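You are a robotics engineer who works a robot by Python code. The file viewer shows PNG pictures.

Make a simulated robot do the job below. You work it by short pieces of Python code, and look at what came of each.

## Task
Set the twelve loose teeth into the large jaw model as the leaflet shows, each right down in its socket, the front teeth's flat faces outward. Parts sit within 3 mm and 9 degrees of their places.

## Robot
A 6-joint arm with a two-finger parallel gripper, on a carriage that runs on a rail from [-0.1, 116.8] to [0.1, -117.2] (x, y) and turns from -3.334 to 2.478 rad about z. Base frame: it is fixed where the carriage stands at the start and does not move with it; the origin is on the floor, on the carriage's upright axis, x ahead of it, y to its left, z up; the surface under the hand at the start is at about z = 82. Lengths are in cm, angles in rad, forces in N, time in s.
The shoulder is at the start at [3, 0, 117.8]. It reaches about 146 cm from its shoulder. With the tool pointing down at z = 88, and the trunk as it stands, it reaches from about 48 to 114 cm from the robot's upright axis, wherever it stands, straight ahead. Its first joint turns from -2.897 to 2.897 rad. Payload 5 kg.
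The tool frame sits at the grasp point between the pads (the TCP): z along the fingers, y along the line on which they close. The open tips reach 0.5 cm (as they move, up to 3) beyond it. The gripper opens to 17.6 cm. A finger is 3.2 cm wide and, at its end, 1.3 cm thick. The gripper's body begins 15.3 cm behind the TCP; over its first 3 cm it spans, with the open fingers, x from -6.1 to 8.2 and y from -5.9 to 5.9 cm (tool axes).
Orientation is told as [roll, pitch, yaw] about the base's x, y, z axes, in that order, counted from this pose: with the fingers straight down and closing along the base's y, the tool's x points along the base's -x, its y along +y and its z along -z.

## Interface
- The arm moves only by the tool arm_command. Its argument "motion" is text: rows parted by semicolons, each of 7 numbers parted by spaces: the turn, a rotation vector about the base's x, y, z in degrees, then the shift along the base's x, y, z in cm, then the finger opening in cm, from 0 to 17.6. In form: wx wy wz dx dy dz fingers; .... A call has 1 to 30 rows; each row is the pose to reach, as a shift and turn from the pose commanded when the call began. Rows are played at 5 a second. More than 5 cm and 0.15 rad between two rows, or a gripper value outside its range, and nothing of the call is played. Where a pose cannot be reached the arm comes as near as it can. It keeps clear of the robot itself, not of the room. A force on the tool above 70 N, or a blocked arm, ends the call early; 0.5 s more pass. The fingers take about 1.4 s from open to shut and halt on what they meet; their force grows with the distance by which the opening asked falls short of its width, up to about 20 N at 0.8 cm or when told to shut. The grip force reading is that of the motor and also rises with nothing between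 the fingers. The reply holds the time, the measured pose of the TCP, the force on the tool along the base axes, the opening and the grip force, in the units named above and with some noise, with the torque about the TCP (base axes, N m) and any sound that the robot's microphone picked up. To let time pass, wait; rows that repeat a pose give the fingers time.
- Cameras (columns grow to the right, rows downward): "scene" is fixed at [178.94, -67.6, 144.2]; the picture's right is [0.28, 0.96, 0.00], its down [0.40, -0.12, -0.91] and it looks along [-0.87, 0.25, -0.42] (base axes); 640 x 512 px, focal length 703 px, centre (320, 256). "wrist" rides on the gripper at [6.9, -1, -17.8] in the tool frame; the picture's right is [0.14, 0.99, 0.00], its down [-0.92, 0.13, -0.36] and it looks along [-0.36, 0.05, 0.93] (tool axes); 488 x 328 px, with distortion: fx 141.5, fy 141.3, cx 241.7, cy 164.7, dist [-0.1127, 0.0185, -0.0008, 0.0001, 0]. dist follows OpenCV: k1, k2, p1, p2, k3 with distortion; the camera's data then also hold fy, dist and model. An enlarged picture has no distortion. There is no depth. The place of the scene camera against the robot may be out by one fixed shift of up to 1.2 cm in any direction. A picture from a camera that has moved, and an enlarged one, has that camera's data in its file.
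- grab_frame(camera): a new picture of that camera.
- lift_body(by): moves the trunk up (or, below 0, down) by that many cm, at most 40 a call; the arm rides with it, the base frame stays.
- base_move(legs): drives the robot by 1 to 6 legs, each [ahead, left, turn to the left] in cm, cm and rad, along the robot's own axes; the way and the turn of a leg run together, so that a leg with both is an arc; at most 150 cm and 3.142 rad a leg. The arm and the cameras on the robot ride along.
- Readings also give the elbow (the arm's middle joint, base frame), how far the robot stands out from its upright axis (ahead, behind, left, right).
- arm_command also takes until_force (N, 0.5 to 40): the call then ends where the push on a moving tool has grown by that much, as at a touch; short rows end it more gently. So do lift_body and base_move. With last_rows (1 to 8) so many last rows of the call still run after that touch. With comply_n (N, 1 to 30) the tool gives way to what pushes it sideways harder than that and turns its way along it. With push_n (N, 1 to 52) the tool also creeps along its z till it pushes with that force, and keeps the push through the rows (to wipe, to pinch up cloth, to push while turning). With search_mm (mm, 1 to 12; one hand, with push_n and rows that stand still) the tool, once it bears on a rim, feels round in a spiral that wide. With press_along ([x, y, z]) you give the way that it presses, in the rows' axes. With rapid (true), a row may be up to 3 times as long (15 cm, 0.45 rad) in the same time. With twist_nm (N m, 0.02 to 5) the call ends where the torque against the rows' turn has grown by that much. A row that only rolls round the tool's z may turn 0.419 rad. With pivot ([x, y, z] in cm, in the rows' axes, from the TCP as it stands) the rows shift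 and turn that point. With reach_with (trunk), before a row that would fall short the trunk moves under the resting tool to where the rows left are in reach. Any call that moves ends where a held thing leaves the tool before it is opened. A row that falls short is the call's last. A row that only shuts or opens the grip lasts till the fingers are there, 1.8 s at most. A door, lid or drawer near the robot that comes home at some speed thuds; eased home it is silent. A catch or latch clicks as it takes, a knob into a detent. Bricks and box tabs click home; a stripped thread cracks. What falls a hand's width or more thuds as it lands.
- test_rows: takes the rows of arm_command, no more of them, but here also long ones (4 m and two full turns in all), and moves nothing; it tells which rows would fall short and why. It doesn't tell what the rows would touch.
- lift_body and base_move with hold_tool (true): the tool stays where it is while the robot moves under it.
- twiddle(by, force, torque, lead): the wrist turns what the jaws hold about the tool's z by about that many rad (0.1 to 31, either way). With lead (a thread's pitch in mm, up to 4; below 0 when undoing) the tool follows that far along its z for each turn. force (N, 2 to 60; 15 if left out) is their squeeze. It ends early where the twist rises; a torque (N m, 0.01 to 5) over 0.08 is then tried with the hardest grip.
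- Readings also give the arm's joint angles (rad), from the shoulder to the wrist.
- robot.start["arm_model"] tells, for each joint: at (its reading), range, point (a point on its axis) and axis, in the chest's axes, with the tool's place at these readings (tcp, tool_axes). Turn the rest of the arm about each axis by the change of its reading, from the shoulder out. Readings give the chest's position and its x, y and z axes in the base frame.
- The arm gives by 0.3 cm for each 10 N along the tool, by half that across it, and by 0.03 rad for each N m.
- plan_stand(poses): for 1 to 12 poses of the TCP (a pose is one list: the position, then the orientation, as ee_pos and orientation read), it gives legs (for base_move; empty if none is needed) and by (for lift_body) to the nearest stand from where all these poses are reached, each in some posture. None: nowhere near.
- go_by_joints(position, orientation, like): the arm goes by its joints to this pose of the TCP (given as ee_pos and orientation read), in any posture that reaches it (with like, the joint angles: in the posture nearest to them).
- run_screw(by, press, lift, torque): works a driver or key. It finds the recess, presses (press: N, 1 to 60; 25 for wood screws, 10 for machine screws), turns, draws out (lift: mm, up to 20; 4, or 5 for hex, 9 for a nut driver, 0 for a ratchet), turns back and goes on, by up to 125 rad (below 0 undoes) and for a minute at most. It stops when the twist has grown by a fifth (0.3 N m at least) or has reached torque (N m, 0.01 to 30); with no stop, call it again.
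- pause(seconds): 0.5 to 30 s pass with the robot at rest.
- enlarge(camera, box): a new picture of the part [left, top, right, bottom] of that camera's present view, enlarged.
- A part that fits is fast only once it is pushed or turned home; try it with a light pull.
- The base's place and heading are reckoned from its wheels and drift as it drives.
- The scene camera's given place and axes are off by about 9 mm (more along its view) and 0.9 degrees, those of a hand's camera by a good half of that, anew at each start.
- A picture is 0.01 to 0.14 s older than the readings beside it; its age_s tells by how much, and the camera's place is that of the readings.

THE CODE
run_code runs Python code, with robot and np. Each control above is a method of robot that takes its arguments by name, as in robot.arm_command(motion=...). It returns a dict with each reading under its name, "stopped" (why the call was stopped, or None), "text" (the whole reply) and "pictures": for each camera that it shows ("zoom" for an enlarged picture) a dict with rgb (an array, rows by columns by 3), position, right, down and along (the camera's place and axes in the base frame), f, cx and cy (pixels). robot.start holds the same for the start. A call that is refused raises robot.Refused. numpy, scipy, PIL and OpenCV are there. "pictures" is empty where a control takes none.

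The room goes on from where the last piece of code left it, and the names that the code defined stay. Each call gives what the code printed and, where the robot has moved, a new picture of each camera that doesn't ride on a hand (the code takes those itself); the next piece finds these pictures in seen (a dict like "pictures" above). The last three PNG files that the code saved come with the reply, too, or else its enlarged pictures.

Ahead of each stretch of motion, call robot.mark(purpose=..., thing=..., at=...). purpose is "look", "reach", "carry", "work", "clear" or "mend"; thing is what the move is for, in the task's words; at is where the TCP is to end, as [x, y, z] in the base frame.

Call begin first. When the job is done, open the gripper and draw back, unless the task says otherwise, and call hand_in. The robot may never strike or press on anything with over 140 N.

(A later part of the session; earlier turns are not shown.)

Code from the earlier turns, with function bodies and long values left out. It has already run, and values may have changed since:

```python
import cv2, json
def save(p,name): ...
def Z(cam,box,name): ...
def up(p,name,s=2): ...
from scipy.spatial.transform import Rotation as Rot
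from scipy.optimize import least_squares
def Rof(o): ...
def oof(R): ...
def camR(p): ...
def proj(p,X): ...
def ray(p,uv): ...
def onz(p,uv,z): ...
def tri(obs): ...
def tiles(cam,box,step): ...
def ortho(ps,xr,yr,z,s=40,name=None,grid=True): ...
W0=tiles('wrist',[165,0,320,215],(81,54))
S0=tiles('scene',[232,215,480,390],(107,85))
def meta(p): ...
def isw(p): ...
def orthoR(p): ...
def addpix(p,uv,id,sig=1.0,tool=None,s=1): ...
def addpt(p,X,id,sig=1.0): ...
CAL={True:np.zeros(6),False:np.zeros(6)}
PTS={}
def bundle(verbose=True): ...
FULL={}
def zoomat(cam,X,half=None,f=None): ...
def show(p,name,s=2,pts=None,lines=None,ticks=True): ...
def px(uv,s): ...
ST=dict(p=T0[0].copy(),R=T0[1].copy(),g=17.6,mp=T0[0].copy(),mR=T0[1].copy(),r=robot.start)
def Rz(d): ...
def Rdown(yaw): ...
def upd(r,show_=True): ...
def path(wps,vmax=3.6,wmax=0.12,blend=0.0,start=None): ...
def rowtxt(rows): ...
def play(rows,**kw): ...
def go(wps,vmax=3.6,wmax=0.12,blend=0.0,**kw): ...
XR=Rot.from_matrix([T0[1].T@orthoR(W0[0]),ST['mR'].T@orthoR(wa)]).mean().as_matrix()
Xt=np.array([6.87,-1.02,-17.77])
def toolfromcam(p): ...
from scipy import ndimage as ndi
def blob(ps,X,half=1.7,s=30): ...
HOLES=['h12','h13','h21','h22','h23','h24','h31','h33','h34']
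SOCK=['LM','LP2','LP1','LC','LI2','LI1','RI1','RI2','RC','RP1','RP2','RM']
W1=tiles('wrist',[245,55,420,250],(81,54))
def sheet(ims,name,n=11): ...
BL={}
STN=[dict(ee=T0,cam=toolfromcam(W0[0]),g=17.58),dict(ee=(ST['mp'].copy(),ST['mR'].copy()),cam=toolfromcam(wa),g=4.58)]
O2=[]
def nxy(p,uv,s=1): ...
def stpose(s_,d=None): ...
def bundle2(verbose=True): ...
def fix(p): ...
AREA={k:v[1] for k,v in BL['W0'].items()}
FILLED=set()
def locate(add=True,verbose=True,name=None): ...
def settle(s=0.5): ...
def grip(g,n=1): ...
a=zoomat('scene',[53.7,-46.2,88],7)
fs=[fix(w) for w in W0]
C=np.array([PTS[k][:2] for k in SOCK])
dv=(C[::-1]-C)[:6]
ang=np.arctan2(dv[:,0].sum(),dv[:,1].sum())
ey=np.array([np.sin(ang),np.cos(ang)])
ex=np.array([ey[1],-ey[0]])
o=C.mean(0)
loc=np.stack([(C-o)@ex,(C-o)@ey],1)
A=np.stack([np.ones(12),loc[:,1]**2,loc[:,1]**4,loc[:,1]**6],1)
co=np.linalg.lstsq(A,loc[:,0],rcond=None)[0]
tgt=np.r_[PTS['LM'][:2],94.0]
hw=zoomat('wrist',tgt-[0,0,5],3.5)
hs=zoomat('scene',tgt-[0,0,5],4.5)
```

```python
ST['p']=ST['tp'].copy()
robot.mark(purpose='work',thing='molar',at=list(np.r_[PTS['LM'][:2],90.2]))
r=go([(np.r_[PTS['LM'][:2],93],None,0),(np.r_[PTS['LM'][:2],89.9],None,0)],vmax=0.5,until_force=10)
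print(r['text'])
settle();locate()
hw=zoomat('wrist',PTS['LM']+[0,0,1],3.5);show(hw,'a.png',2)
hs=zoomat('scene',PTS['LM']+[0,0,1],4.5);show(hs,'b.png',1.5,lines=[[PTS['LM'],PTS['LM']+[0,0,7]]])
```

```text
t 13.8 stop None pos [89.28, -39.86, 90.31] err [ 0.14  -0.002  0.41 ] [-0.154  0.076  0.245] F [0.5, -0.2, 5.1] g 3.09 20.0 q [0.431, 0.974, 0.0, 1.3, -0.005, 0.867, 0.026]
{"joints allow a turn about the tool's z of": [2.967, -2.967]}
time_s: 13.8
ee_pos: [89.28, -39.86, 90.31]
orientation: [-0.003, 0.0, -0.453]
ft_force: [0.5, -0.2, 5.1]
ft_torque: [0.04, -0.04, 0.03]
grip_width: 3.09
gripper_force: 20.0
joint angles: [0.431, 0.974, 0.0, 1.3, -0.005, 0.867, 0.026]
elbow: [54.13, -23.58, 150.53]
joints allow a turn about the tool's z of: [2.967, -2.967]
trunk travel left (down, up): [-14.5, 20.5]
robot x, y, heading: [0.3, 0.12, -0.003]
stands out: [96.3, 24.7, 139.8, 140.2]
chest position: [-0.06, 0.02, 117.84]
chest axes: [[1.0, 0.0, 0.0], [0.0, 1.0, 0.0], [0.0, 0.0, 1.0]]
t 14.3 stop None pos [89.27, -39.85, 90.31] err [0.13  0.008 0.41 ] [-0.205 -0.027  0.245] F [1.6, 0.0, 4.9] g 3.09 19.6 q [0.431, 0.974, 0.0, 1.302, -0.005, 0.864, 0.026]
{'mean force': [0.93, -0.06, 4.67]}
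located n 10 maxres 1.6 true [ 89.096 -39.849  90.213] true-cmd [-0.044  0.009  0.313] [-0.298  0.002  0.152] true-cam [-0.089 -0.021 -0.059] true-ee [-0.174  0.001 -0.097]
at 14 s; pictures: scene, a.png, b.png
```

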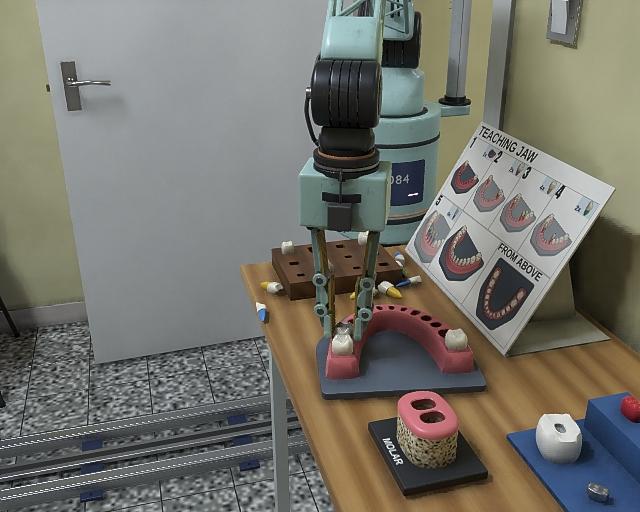

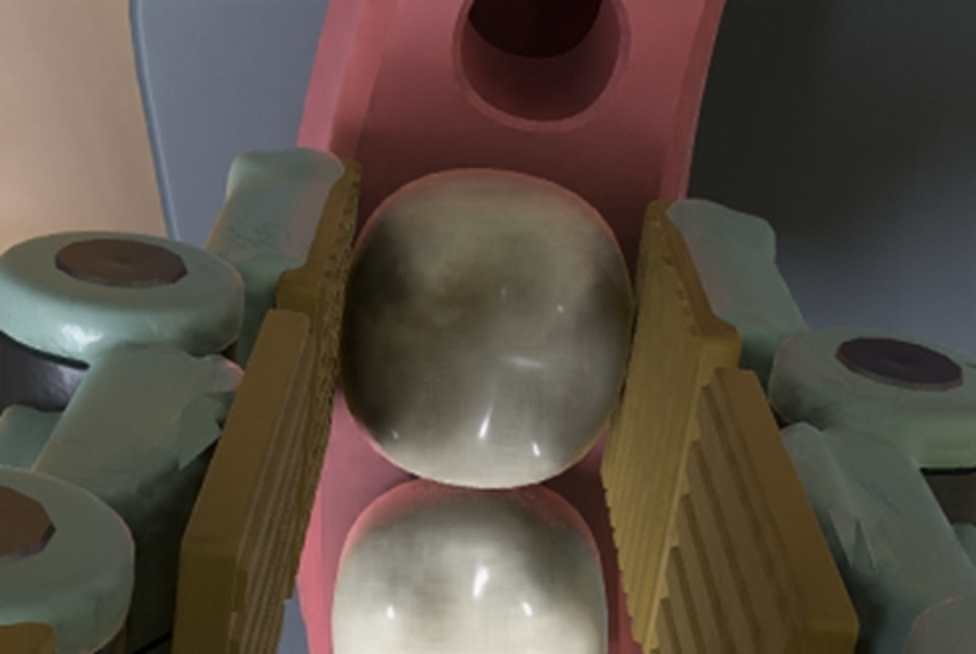

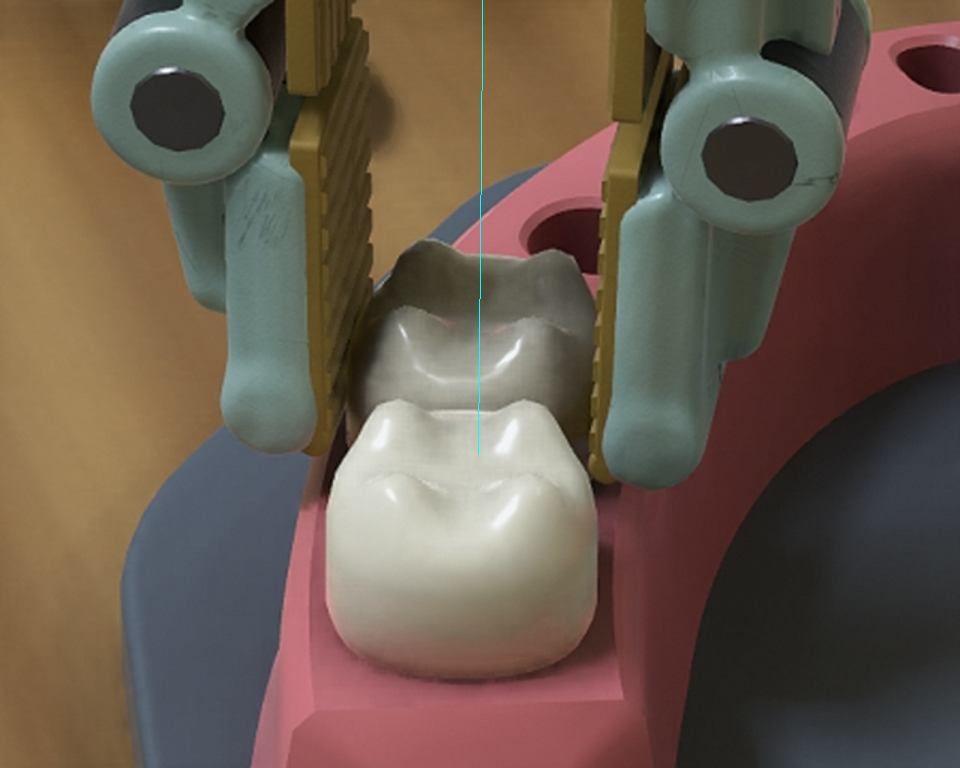

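```python
def vline(xy): return (dict(position=np.r_[xy[:2],120.],right=np.array([0,1.,0]),down=np.array([1.,0,0]),along=np.array([0,0,-1.]),f=1,cx=0,cy=0),(0,0))
print(tri([(fix(hs),px(np.mean([(428,240),(555,250),(408,308),(540,319)],0),1.5)),vline(PTS['LM'])]))
fm=zoomat('wrist',[92.5,-41.2,88.5],2.5);show(fm,'a.png',2)
c=px(np.mean([(400,401),(528,400),(393,476),(525,475)],0),1.5)
for z in (88.6,88.8,89.0): print(onz(fix(hs),c,z))
_=ortho([fix(fm),fix(hw)],[86.5,95.5],[-44,-37],87.8,s=80,name='a.png')
r=go([(ST['p']-[0,0,0.3],None,0)],vmax=0.15,until_force=12)
print(r['text'][:200]);locate()
```

```text
(array([ 89.144, -39.846,  88.954]), [np.float64(0.012923009694603884), np.float64(0.01292300969461011)])
[ 91.935 -40.962  88.6  ]
[ 92.25  -41.061  88.8  ]
[ 92.564 -41.161  89.   ]
t 15.3 stop None pos [89.28, -39.85, 90.31] err [0.14  0.008 0.71 ] [-0.205 -0.027  0.245] F [-0.5, 0.0, 12.7] g 3.09 19.1 q [0.431, 0.974, 0.0, 1.3, -0.005, 0.866, 0.026]
{"joints allow a turn about the tool's z of": [2.967, -2.967]}
time_s: 15.3
ee_pos: [89.28, -39.85, 90.31]
orientation: [-0.003, -0.002, -0.453]
ft_force: [-0.5, 0.0, 12.7]
ft_torque: [0.01, 0.02, 0.03]
grip_width: 3.09
gripper_force: 19.1
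joint angles: [0.431, 0
located n 10 maxres 1.5 true [ 89.1   -39.852  90.221] true-cmd [-0.04   0.006  0.621] [-0.296  0.014  0.15 ] true-cam [-0.092 -0.024 -0.051] true-ee [-0.18  -0.002 -0.089]
at 15 s; pictures: scene, a.png
```

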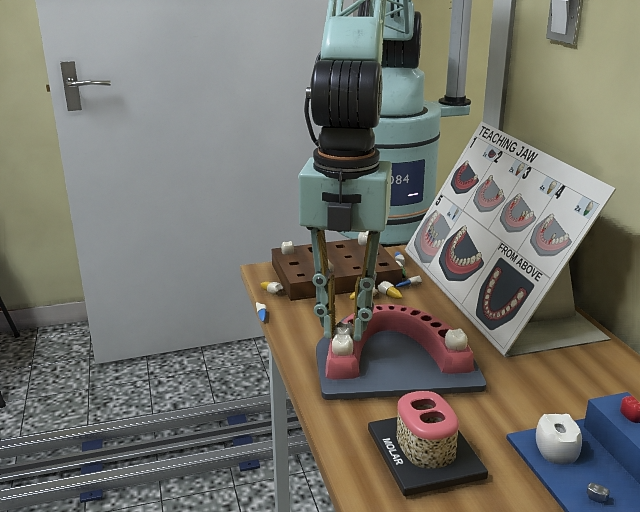

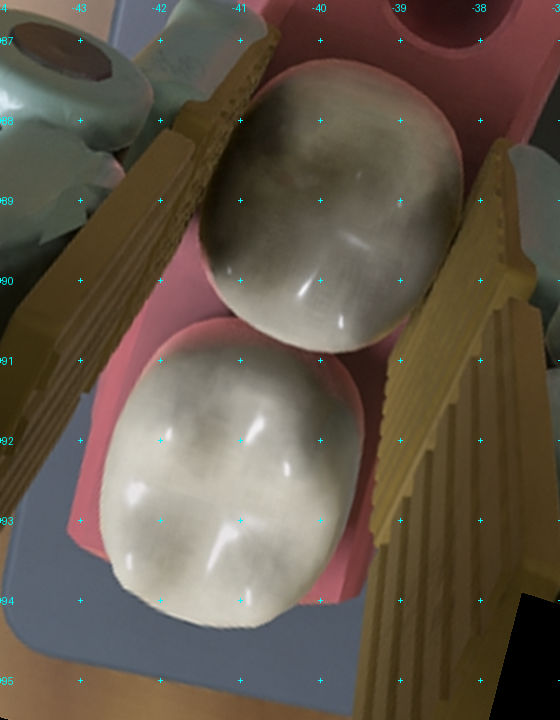

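```python
FILLED.add('LM')
p=np.r_[PTS['LM'][:2],90.15]
robot.mark(purpose='clear',thing='molar',at=list(p+[0,0,3]))
play([(p,ST['R'],3.0),(p,ST['R'],4.1)])
tgt=np.array([53.68,-24.08,92.3])
robot.mark(purpose='reach',thing='molar in the tray',at=[53.68,-24.08,89])
r=go([(p+[0,0,4.5],None,4.1),(tgt+[1,0,2],Rdown(0),4.2),(tgt,None,4.2)],blend=0.4)
settle();locate()
a=zoomat('wrist',[53.7,-24.1,87],3)
_=ortho([fix(a)],[50.5,57],[-27.5,-21],86.7,s=100,name='a.png')
i4w=zoomat('wrist',[58,-19,83],5.5);show(i4w,'b.png',2)
a=zoomat('scene',PTS['LM']+[0,0,1],4.5);show(a,'c.png',1)
```

```text
t 16.0 stop None pos [89.26, -39.98, 90.25] err [ 0.12  -0.122  0.1  ] [-0.205 -0.027  0.245] F [-0.1, -0.6, -0.5] g 4.12 0.1 q [0.433, 0.974, 0.0, 1.302, -0.005, 0.864, 0.024]
{"joints allow a turn about the tool's z of": [2.967, -2.967]}
t 19.5 stop None pos [53.65, -24.21, 92.27] err [-0.03 -0.13 -0.03] [ 0.115 -0.057 -0.057] F [-0.7, 0.7, -0.7] g 4.12 0.1 q [0.445, 0.578, 0.0, 2.293, 0.007, 0.271, -0.452]
{"joints allow a turn about the tool's z of": [3.491, -2.618]}
t 20.0 stop None pos [53.63, -24.26, 92.28] err [-0.05 -0.18 -0.02] [0.115 0.    0.057] F [0.0, 0.4, -1.5] g 4.12 0.1 q [0.445, 0.578, 0.0, 2.292, 0.007, 0.274, -0.452]
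{'mean force': [-0.15, 0.28, 0.29]}
located n 13 maxres 1.6 true [ 53.535 -24.138  92.301] true-cmd [-0.145 -0.058  0.001] [ 0.11   0.062 -0.005] true-cam [-0.053 -0.036  0.08 ] true-ee [-0.095  0.122  0.021]
at 20 s; pictures: scene, a.png, b.png, c.png
```

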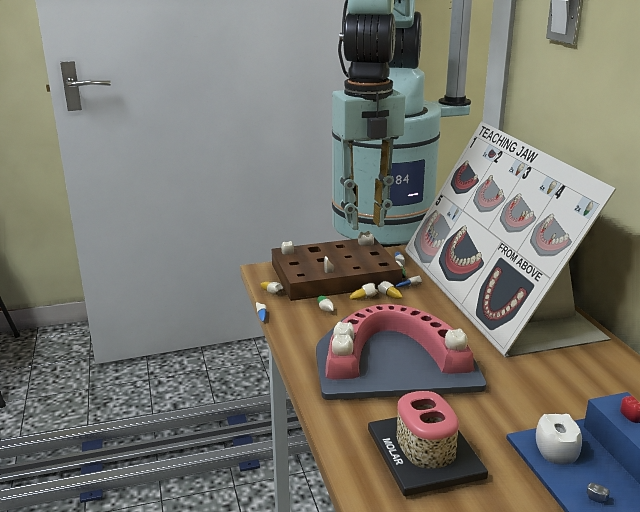

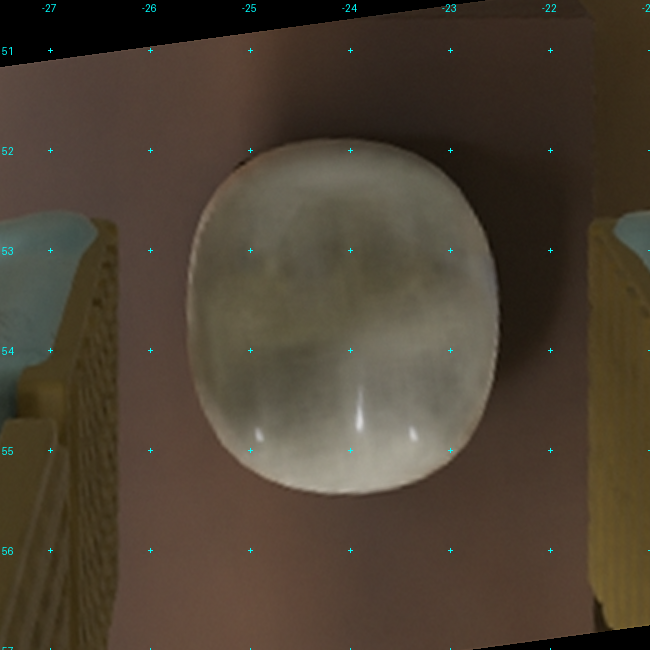

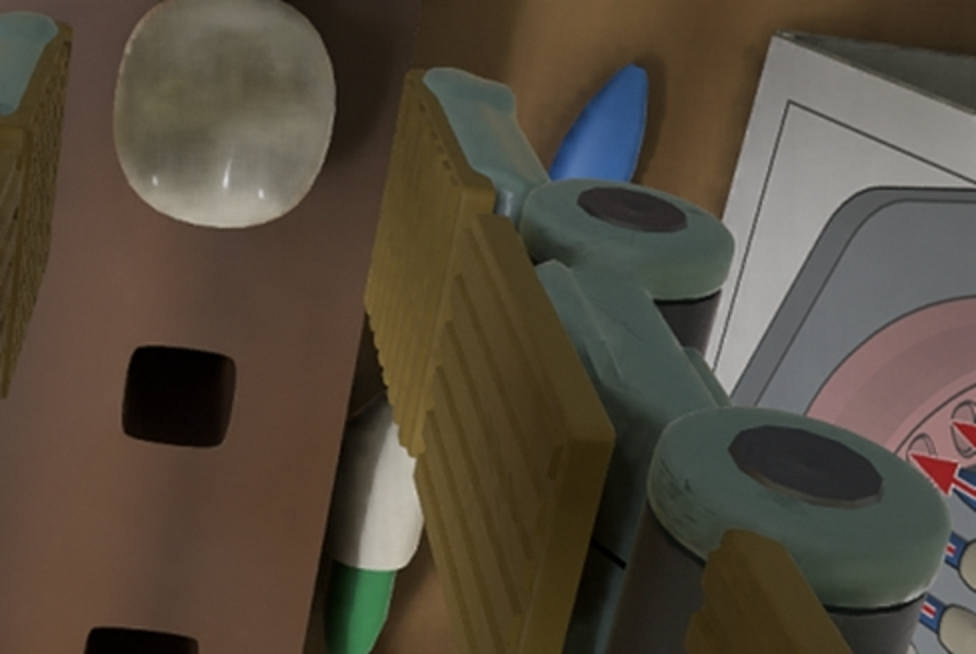

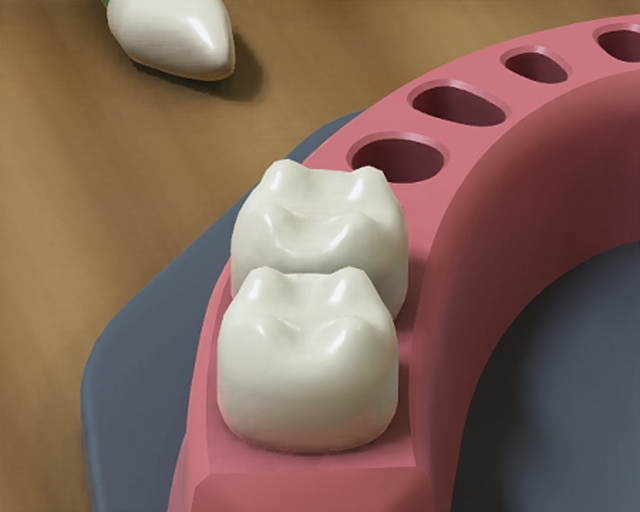

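```python
ST['p']=ST['tp'].copy()
g=np.array([53.7,-24.07,89.05])
go([(g,None,4.1)],vmax=1.5,until_force=8); grip(0)
tgt=np.r_[PTS['RM'][:2],93.8]
robot.mark(purpose='carry',thing='molar',at=list(np.r_[PTS['RM'][:2],90.1]))
r=go([(g+[0,0,6.5],None,0),(tgt+[-0.5,0,2.5],Rdown(3.8),0),(tgt,None,0)],blend=0.35)
settle();locate()
hw=zoomat('wrist',tgt-[0,0,5],3.5);show(hw,'a.png',1.5,lines=[[PTS['RM'],PTS['RM']+[0,0,7]]])
hs=zoomat('scene',tgt-[0,0,5],4.5);show(hs,'b.png',1.5,lines=[[PTS['RM'],PTS['RM']+[0,0,7]]])
W2=tiles('wrist',[150,0,280,40],(81,54))
_=ortho([fix(w) for w in W2],[58,76],[-42,-14],83,s=40,name='c.png')
```

```text
t 22.0 stop None pos [53.8, -23.96, 89.11] err [0.1  0.11 0.06] [0.115 0.    0.057] F [-0.2, 0.7, -0.3] g 4.12 0.0 q [0.442, 0.634, 0.0, 2.297, 0.007, 0.213, -0.449]
{"joints allow a turn about the tool's z of": [3.491, -2.618]}
t 22.8 stop None pos [53.78, -23.97, 89.14] err [0.08 0.1  0.09] [0.115 0.    0.057] F [1.2, -0.7, 0.9] g 3.1 20.1 q [0.442, 0.634, 0.0, 2.297, 0.005, 0.213, -0.449]
{'mean force': [-0.05, -0.04, 0.37], "joints allow a turn about the tool's z of": [3.491, -2.618]}
t 26.5 stop None pos [92.46, -24.37, 93.93] err [0.259 0.055 0.13 ] [-0.103 -0.179 -0.019] F [0.4, 0.6, -0.1] g 3.1 19.6 q [0.265, 0.908, 0.0, 1.367, -0.002, 0.866, -0.33]
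{"joints allow a turn about the tool's z of": [3.316, -2.618]}
t 27.0 stop None pos [92.46, -24.39, 93.94] err [0.259 0.035 0.14 ] [-0.111 -0.065 -0.019] F [0.1, -0.2, -0.2] g 3.1 19.3 q [0.265, 0.908, 0.0, 1.367, -0.002, 0.867, -0.33]
{'mean force': [0.05, -0.16, 0.05]}
located n 9 maxres 0.8 true [ 92.367 -24.341  93.945] true-cmd [0.166 0.084 0.145] [-0.06   0.005 -0.044] true-cam [-0.103  0.018  0.016] true-ee [-0.093  0.049  0.005]
at 27 s; pictures: scene, a.png, b.png, c.png
```

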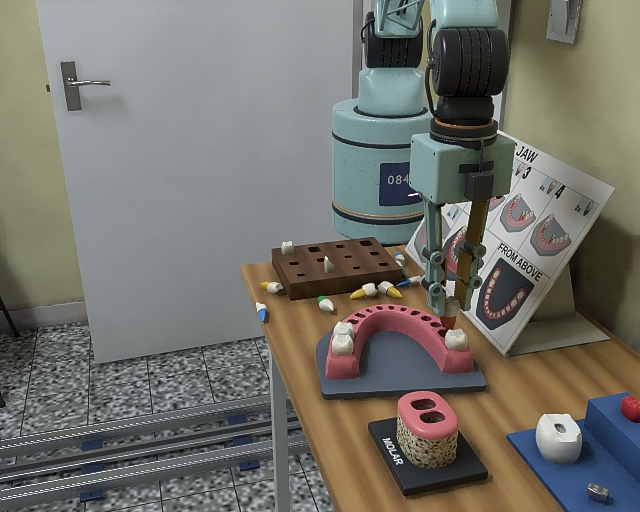

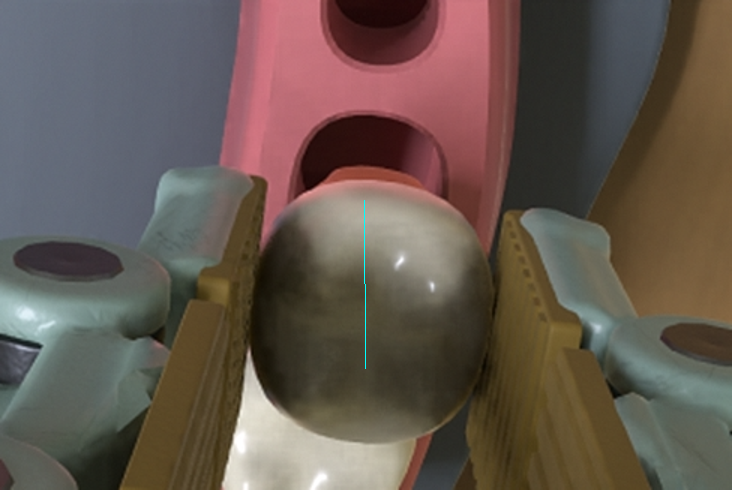

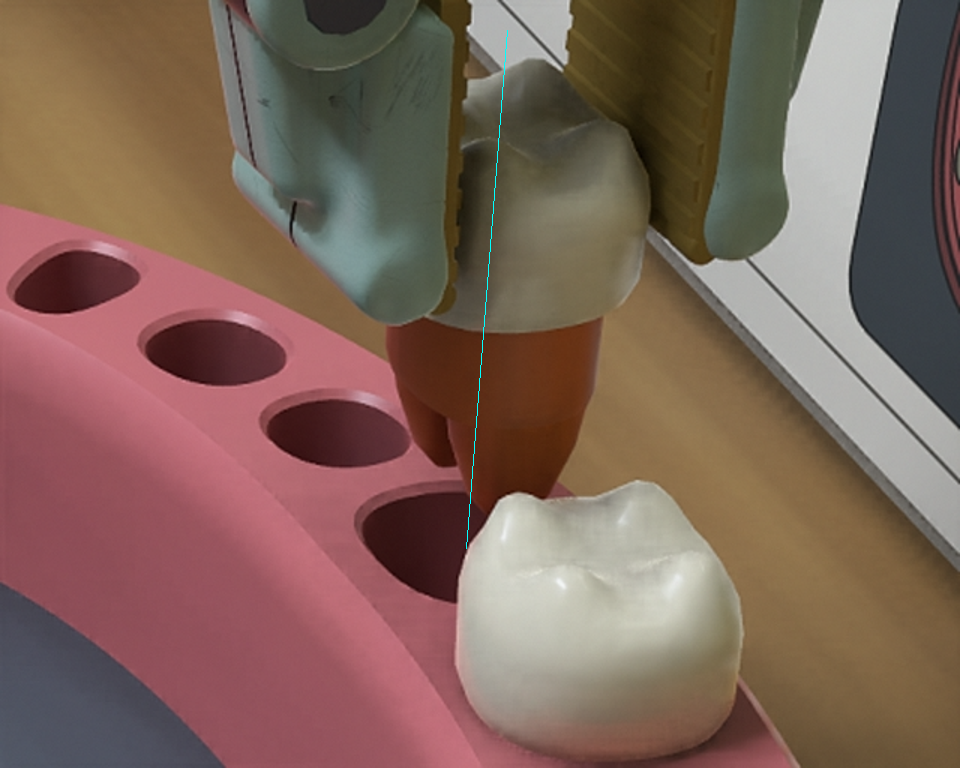

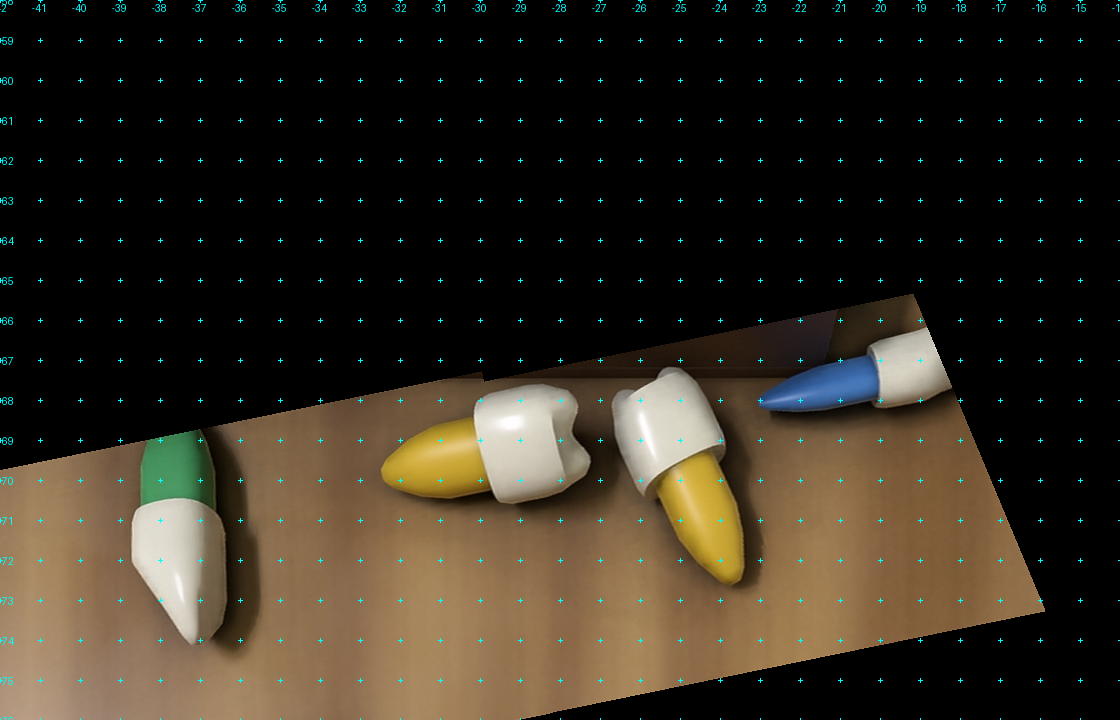

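```python
ST['p']=ST['tp'].copy()
robot.mark(purpose='work',thing='molar',at=list(np.r_[PTS['RM'][:2],90.1]))
r=go([(np.r_[PTS['RM'][:2],92.8],None,0),(np.r_[PTS['RM'][:2],89.65],None,0)],vmax=0.5,until_force=12)
locate()
hs=zoomat('scene',PTS['RM']+[0,0,1],4.5);show(hs,'b.png',1.5,lines=[[PTS['RM'],np.r_[PTS['RM'][:2],88.95]]])
```

```text
t 29.6 stop stopped in row 11: the force on the tool changed by as much as was asked; the commanded pose now lies on the row's line, as far along as the tool got pos [92.38, -24.44, 90.3] err [ 0.179 -0.015  0.65 ] [-0.046 -0.175 -0.019] F [-0.3, 0.5, 0.9] g 3.1 19.6 q [0.267, 0.941, 0.0, 1.382, 0.0, 0.817, -0.333]
{"joints allow a turn about the tool's z of": [3.316, -2.618], 'stopped in row 11': "the force on the tool changed by as much as was asked; the commanded pose now lies on the row's line, as far along as the tool got"}
located n 9 maxres 1.1 true [ 92.205 -24.401  90.234] true-cmd [-0.175  0.039 -0.066] [ 0.049 -0.02  -0.028] true-cam [-0.185  0.051 -0.077] true-ee [-0.175  0.039 -0.066]
at 30 s; pictures: scene, b.png
```

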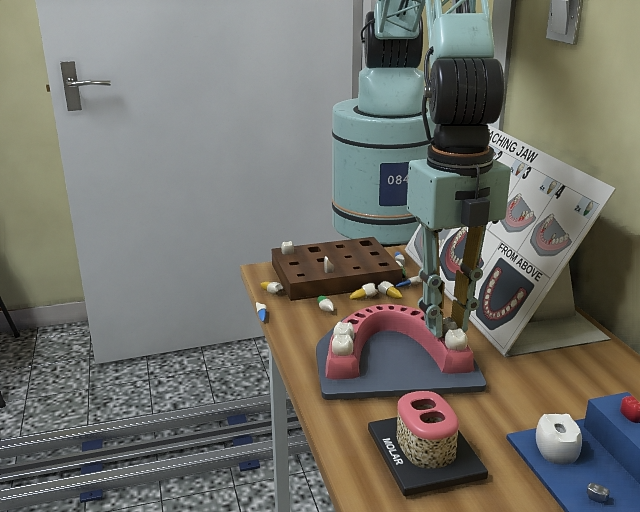

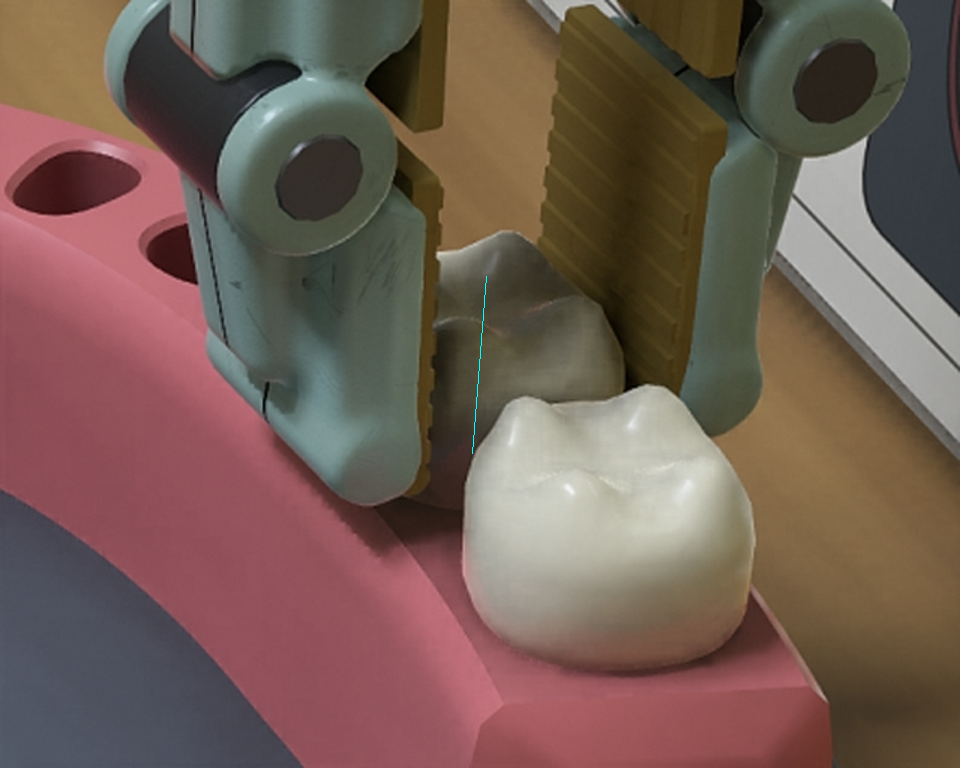

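```python
FILLED.add('RM')
s=bundle2(False)
def virt(ps,X,half=3.6,s=55,fixed=False):
    fs=ps if fixed else [fix(p) for p in ps];pos=fs[0]['position'];d=np.array(X,float)-pos;D=np.linalg.norm(d);al=d/D
    rt=np.cross(fs[0]['down'],al);rt/=np.linalg.norm(rt);dn=np.cross(al,rt);n=int(2*half*s)
    v=dict(position=pos,right=rt,down=dn,along=al,f=s*D,cx=(n-1)/2,cy=(n-1)/2)
    U,V=np.meshgrid(np.arange(n),np.arange(n));P=pos+ray(v,np.stack([U,V],-1))*D
    acc=np.zeros((n,n,3));W=np.zeros((n,n))
    for p in fs:
        uv=proj(p,P).astype(np.float32);h,w=p['rgb'].shape[:2]
        wt=np.clip(np.minimum(np.minimum(uv[...,0],w-1-uv[...,0]),np.minimum(uv[...,1],h-1-uv[...,1])),0,30)
        if wt.max()>0: acc+=cv2.remap(np.asarray(p['rgb']).astype(np.float32),uv[...,0],uv[...,1],cv2.INTER_CUBIC)*wt[...,None];W+=wt
    v['rgb']=np.clip(acc/np.maximum(W,1e-6)[...,None],0,255).astype(np.uint8);v['ok']=W>0;v['s']=s
    return v
CEN=dict(P1=[53.7,-40.3,86.5],P2=[62.2,-45.6,83.2],P3=[69.3,-29.7,83.2],P4=[69.8,-24.6,83.2],C1=[70.9,-37.5,83],C2=[62,-20,83],I1=[64.1,-34.9,86.8],I2=[70.5,-48.7,82.8],I3=[67.2,-20,82.8],I4=[56.2,-17.7,82.8])
ims=[]
for k in ['P2','P3','P4']:
    for ps in (W0,S0,W2 if k!='P2' else W1): ims.append(virt(ps,CEN[k])['rgb'])
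sheet(ims,'a.png',3)
ims=[]
for k,L in [('C1',(W0,S0,W2)),('C2',(W0,S0,[i4w])),('I1',(W0,S0,W1))]:
    for ps in L: ims.append(virt(ps,CEN[k])['rgb'])
sheet(ims,'b.png',3)
ims=[]
for k,L in [('I2',(W0,S0,W1)),('I3',(W0,S0,W2)),('I4',(W0,S0,W1))]:
    for ps in L: ims.append(virt(ps,CEN[k])['rgb'])
sheet(ims,'c.png',3)
```

```text
rms 0.39752993115701574 max 2.5114377234229757 wrist [-0.144 -0.041  0.099] [ 0.004 -0.558  0.26 ] scene [-0.167 -0.544  0.141] [-0.767  0.549  2.364]
 stn [ 0.047 -0.057  0.058] [0.091 0.064 0.038] ee-true [-0.139  0.13  -0.   ]
 stn [-0.025 -0.04   0.027] [ 0.062 -0.06   0.063] ee-true [-0.052 -0.043  0.038]
 stn [ 0.089 -0.033  0.003] [-0.032  0.017 -0.058] ee-true [ 0.1    0.037 -0.111]
 stn [-0.02   0.045 -0.029] [-0.092 -0.007 -0.048] ee-true [-0.014 -0.016 -0.067]
 stn [-0.036  0.013 -0.108] [ 0.028 -0.032 -0.031] ee-true [0.057 0.01  0.068]
 stn [-0.033  0.014 -0.105] [ 0.026 -0.034 -0.023] ee-true [0.063 0.012 0.062]
 stn [-0.071 -0.065  0.038] [ 0.02  -0.041  0.079] ee-true [ 0.022 -0.116 -0.02 ]
 stn [-0.012 -0.007  0.003] [0.007 0.016 0.041] ee-true [-0.018 -0.048 -0.03 ]
 stn [0.05  0.002 0.027] [-0.066  0.046 -0.053] ee-true [ 0.057 -0.035  0.041]
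at 30 s; pictures: a.png, b.png, c.png
```

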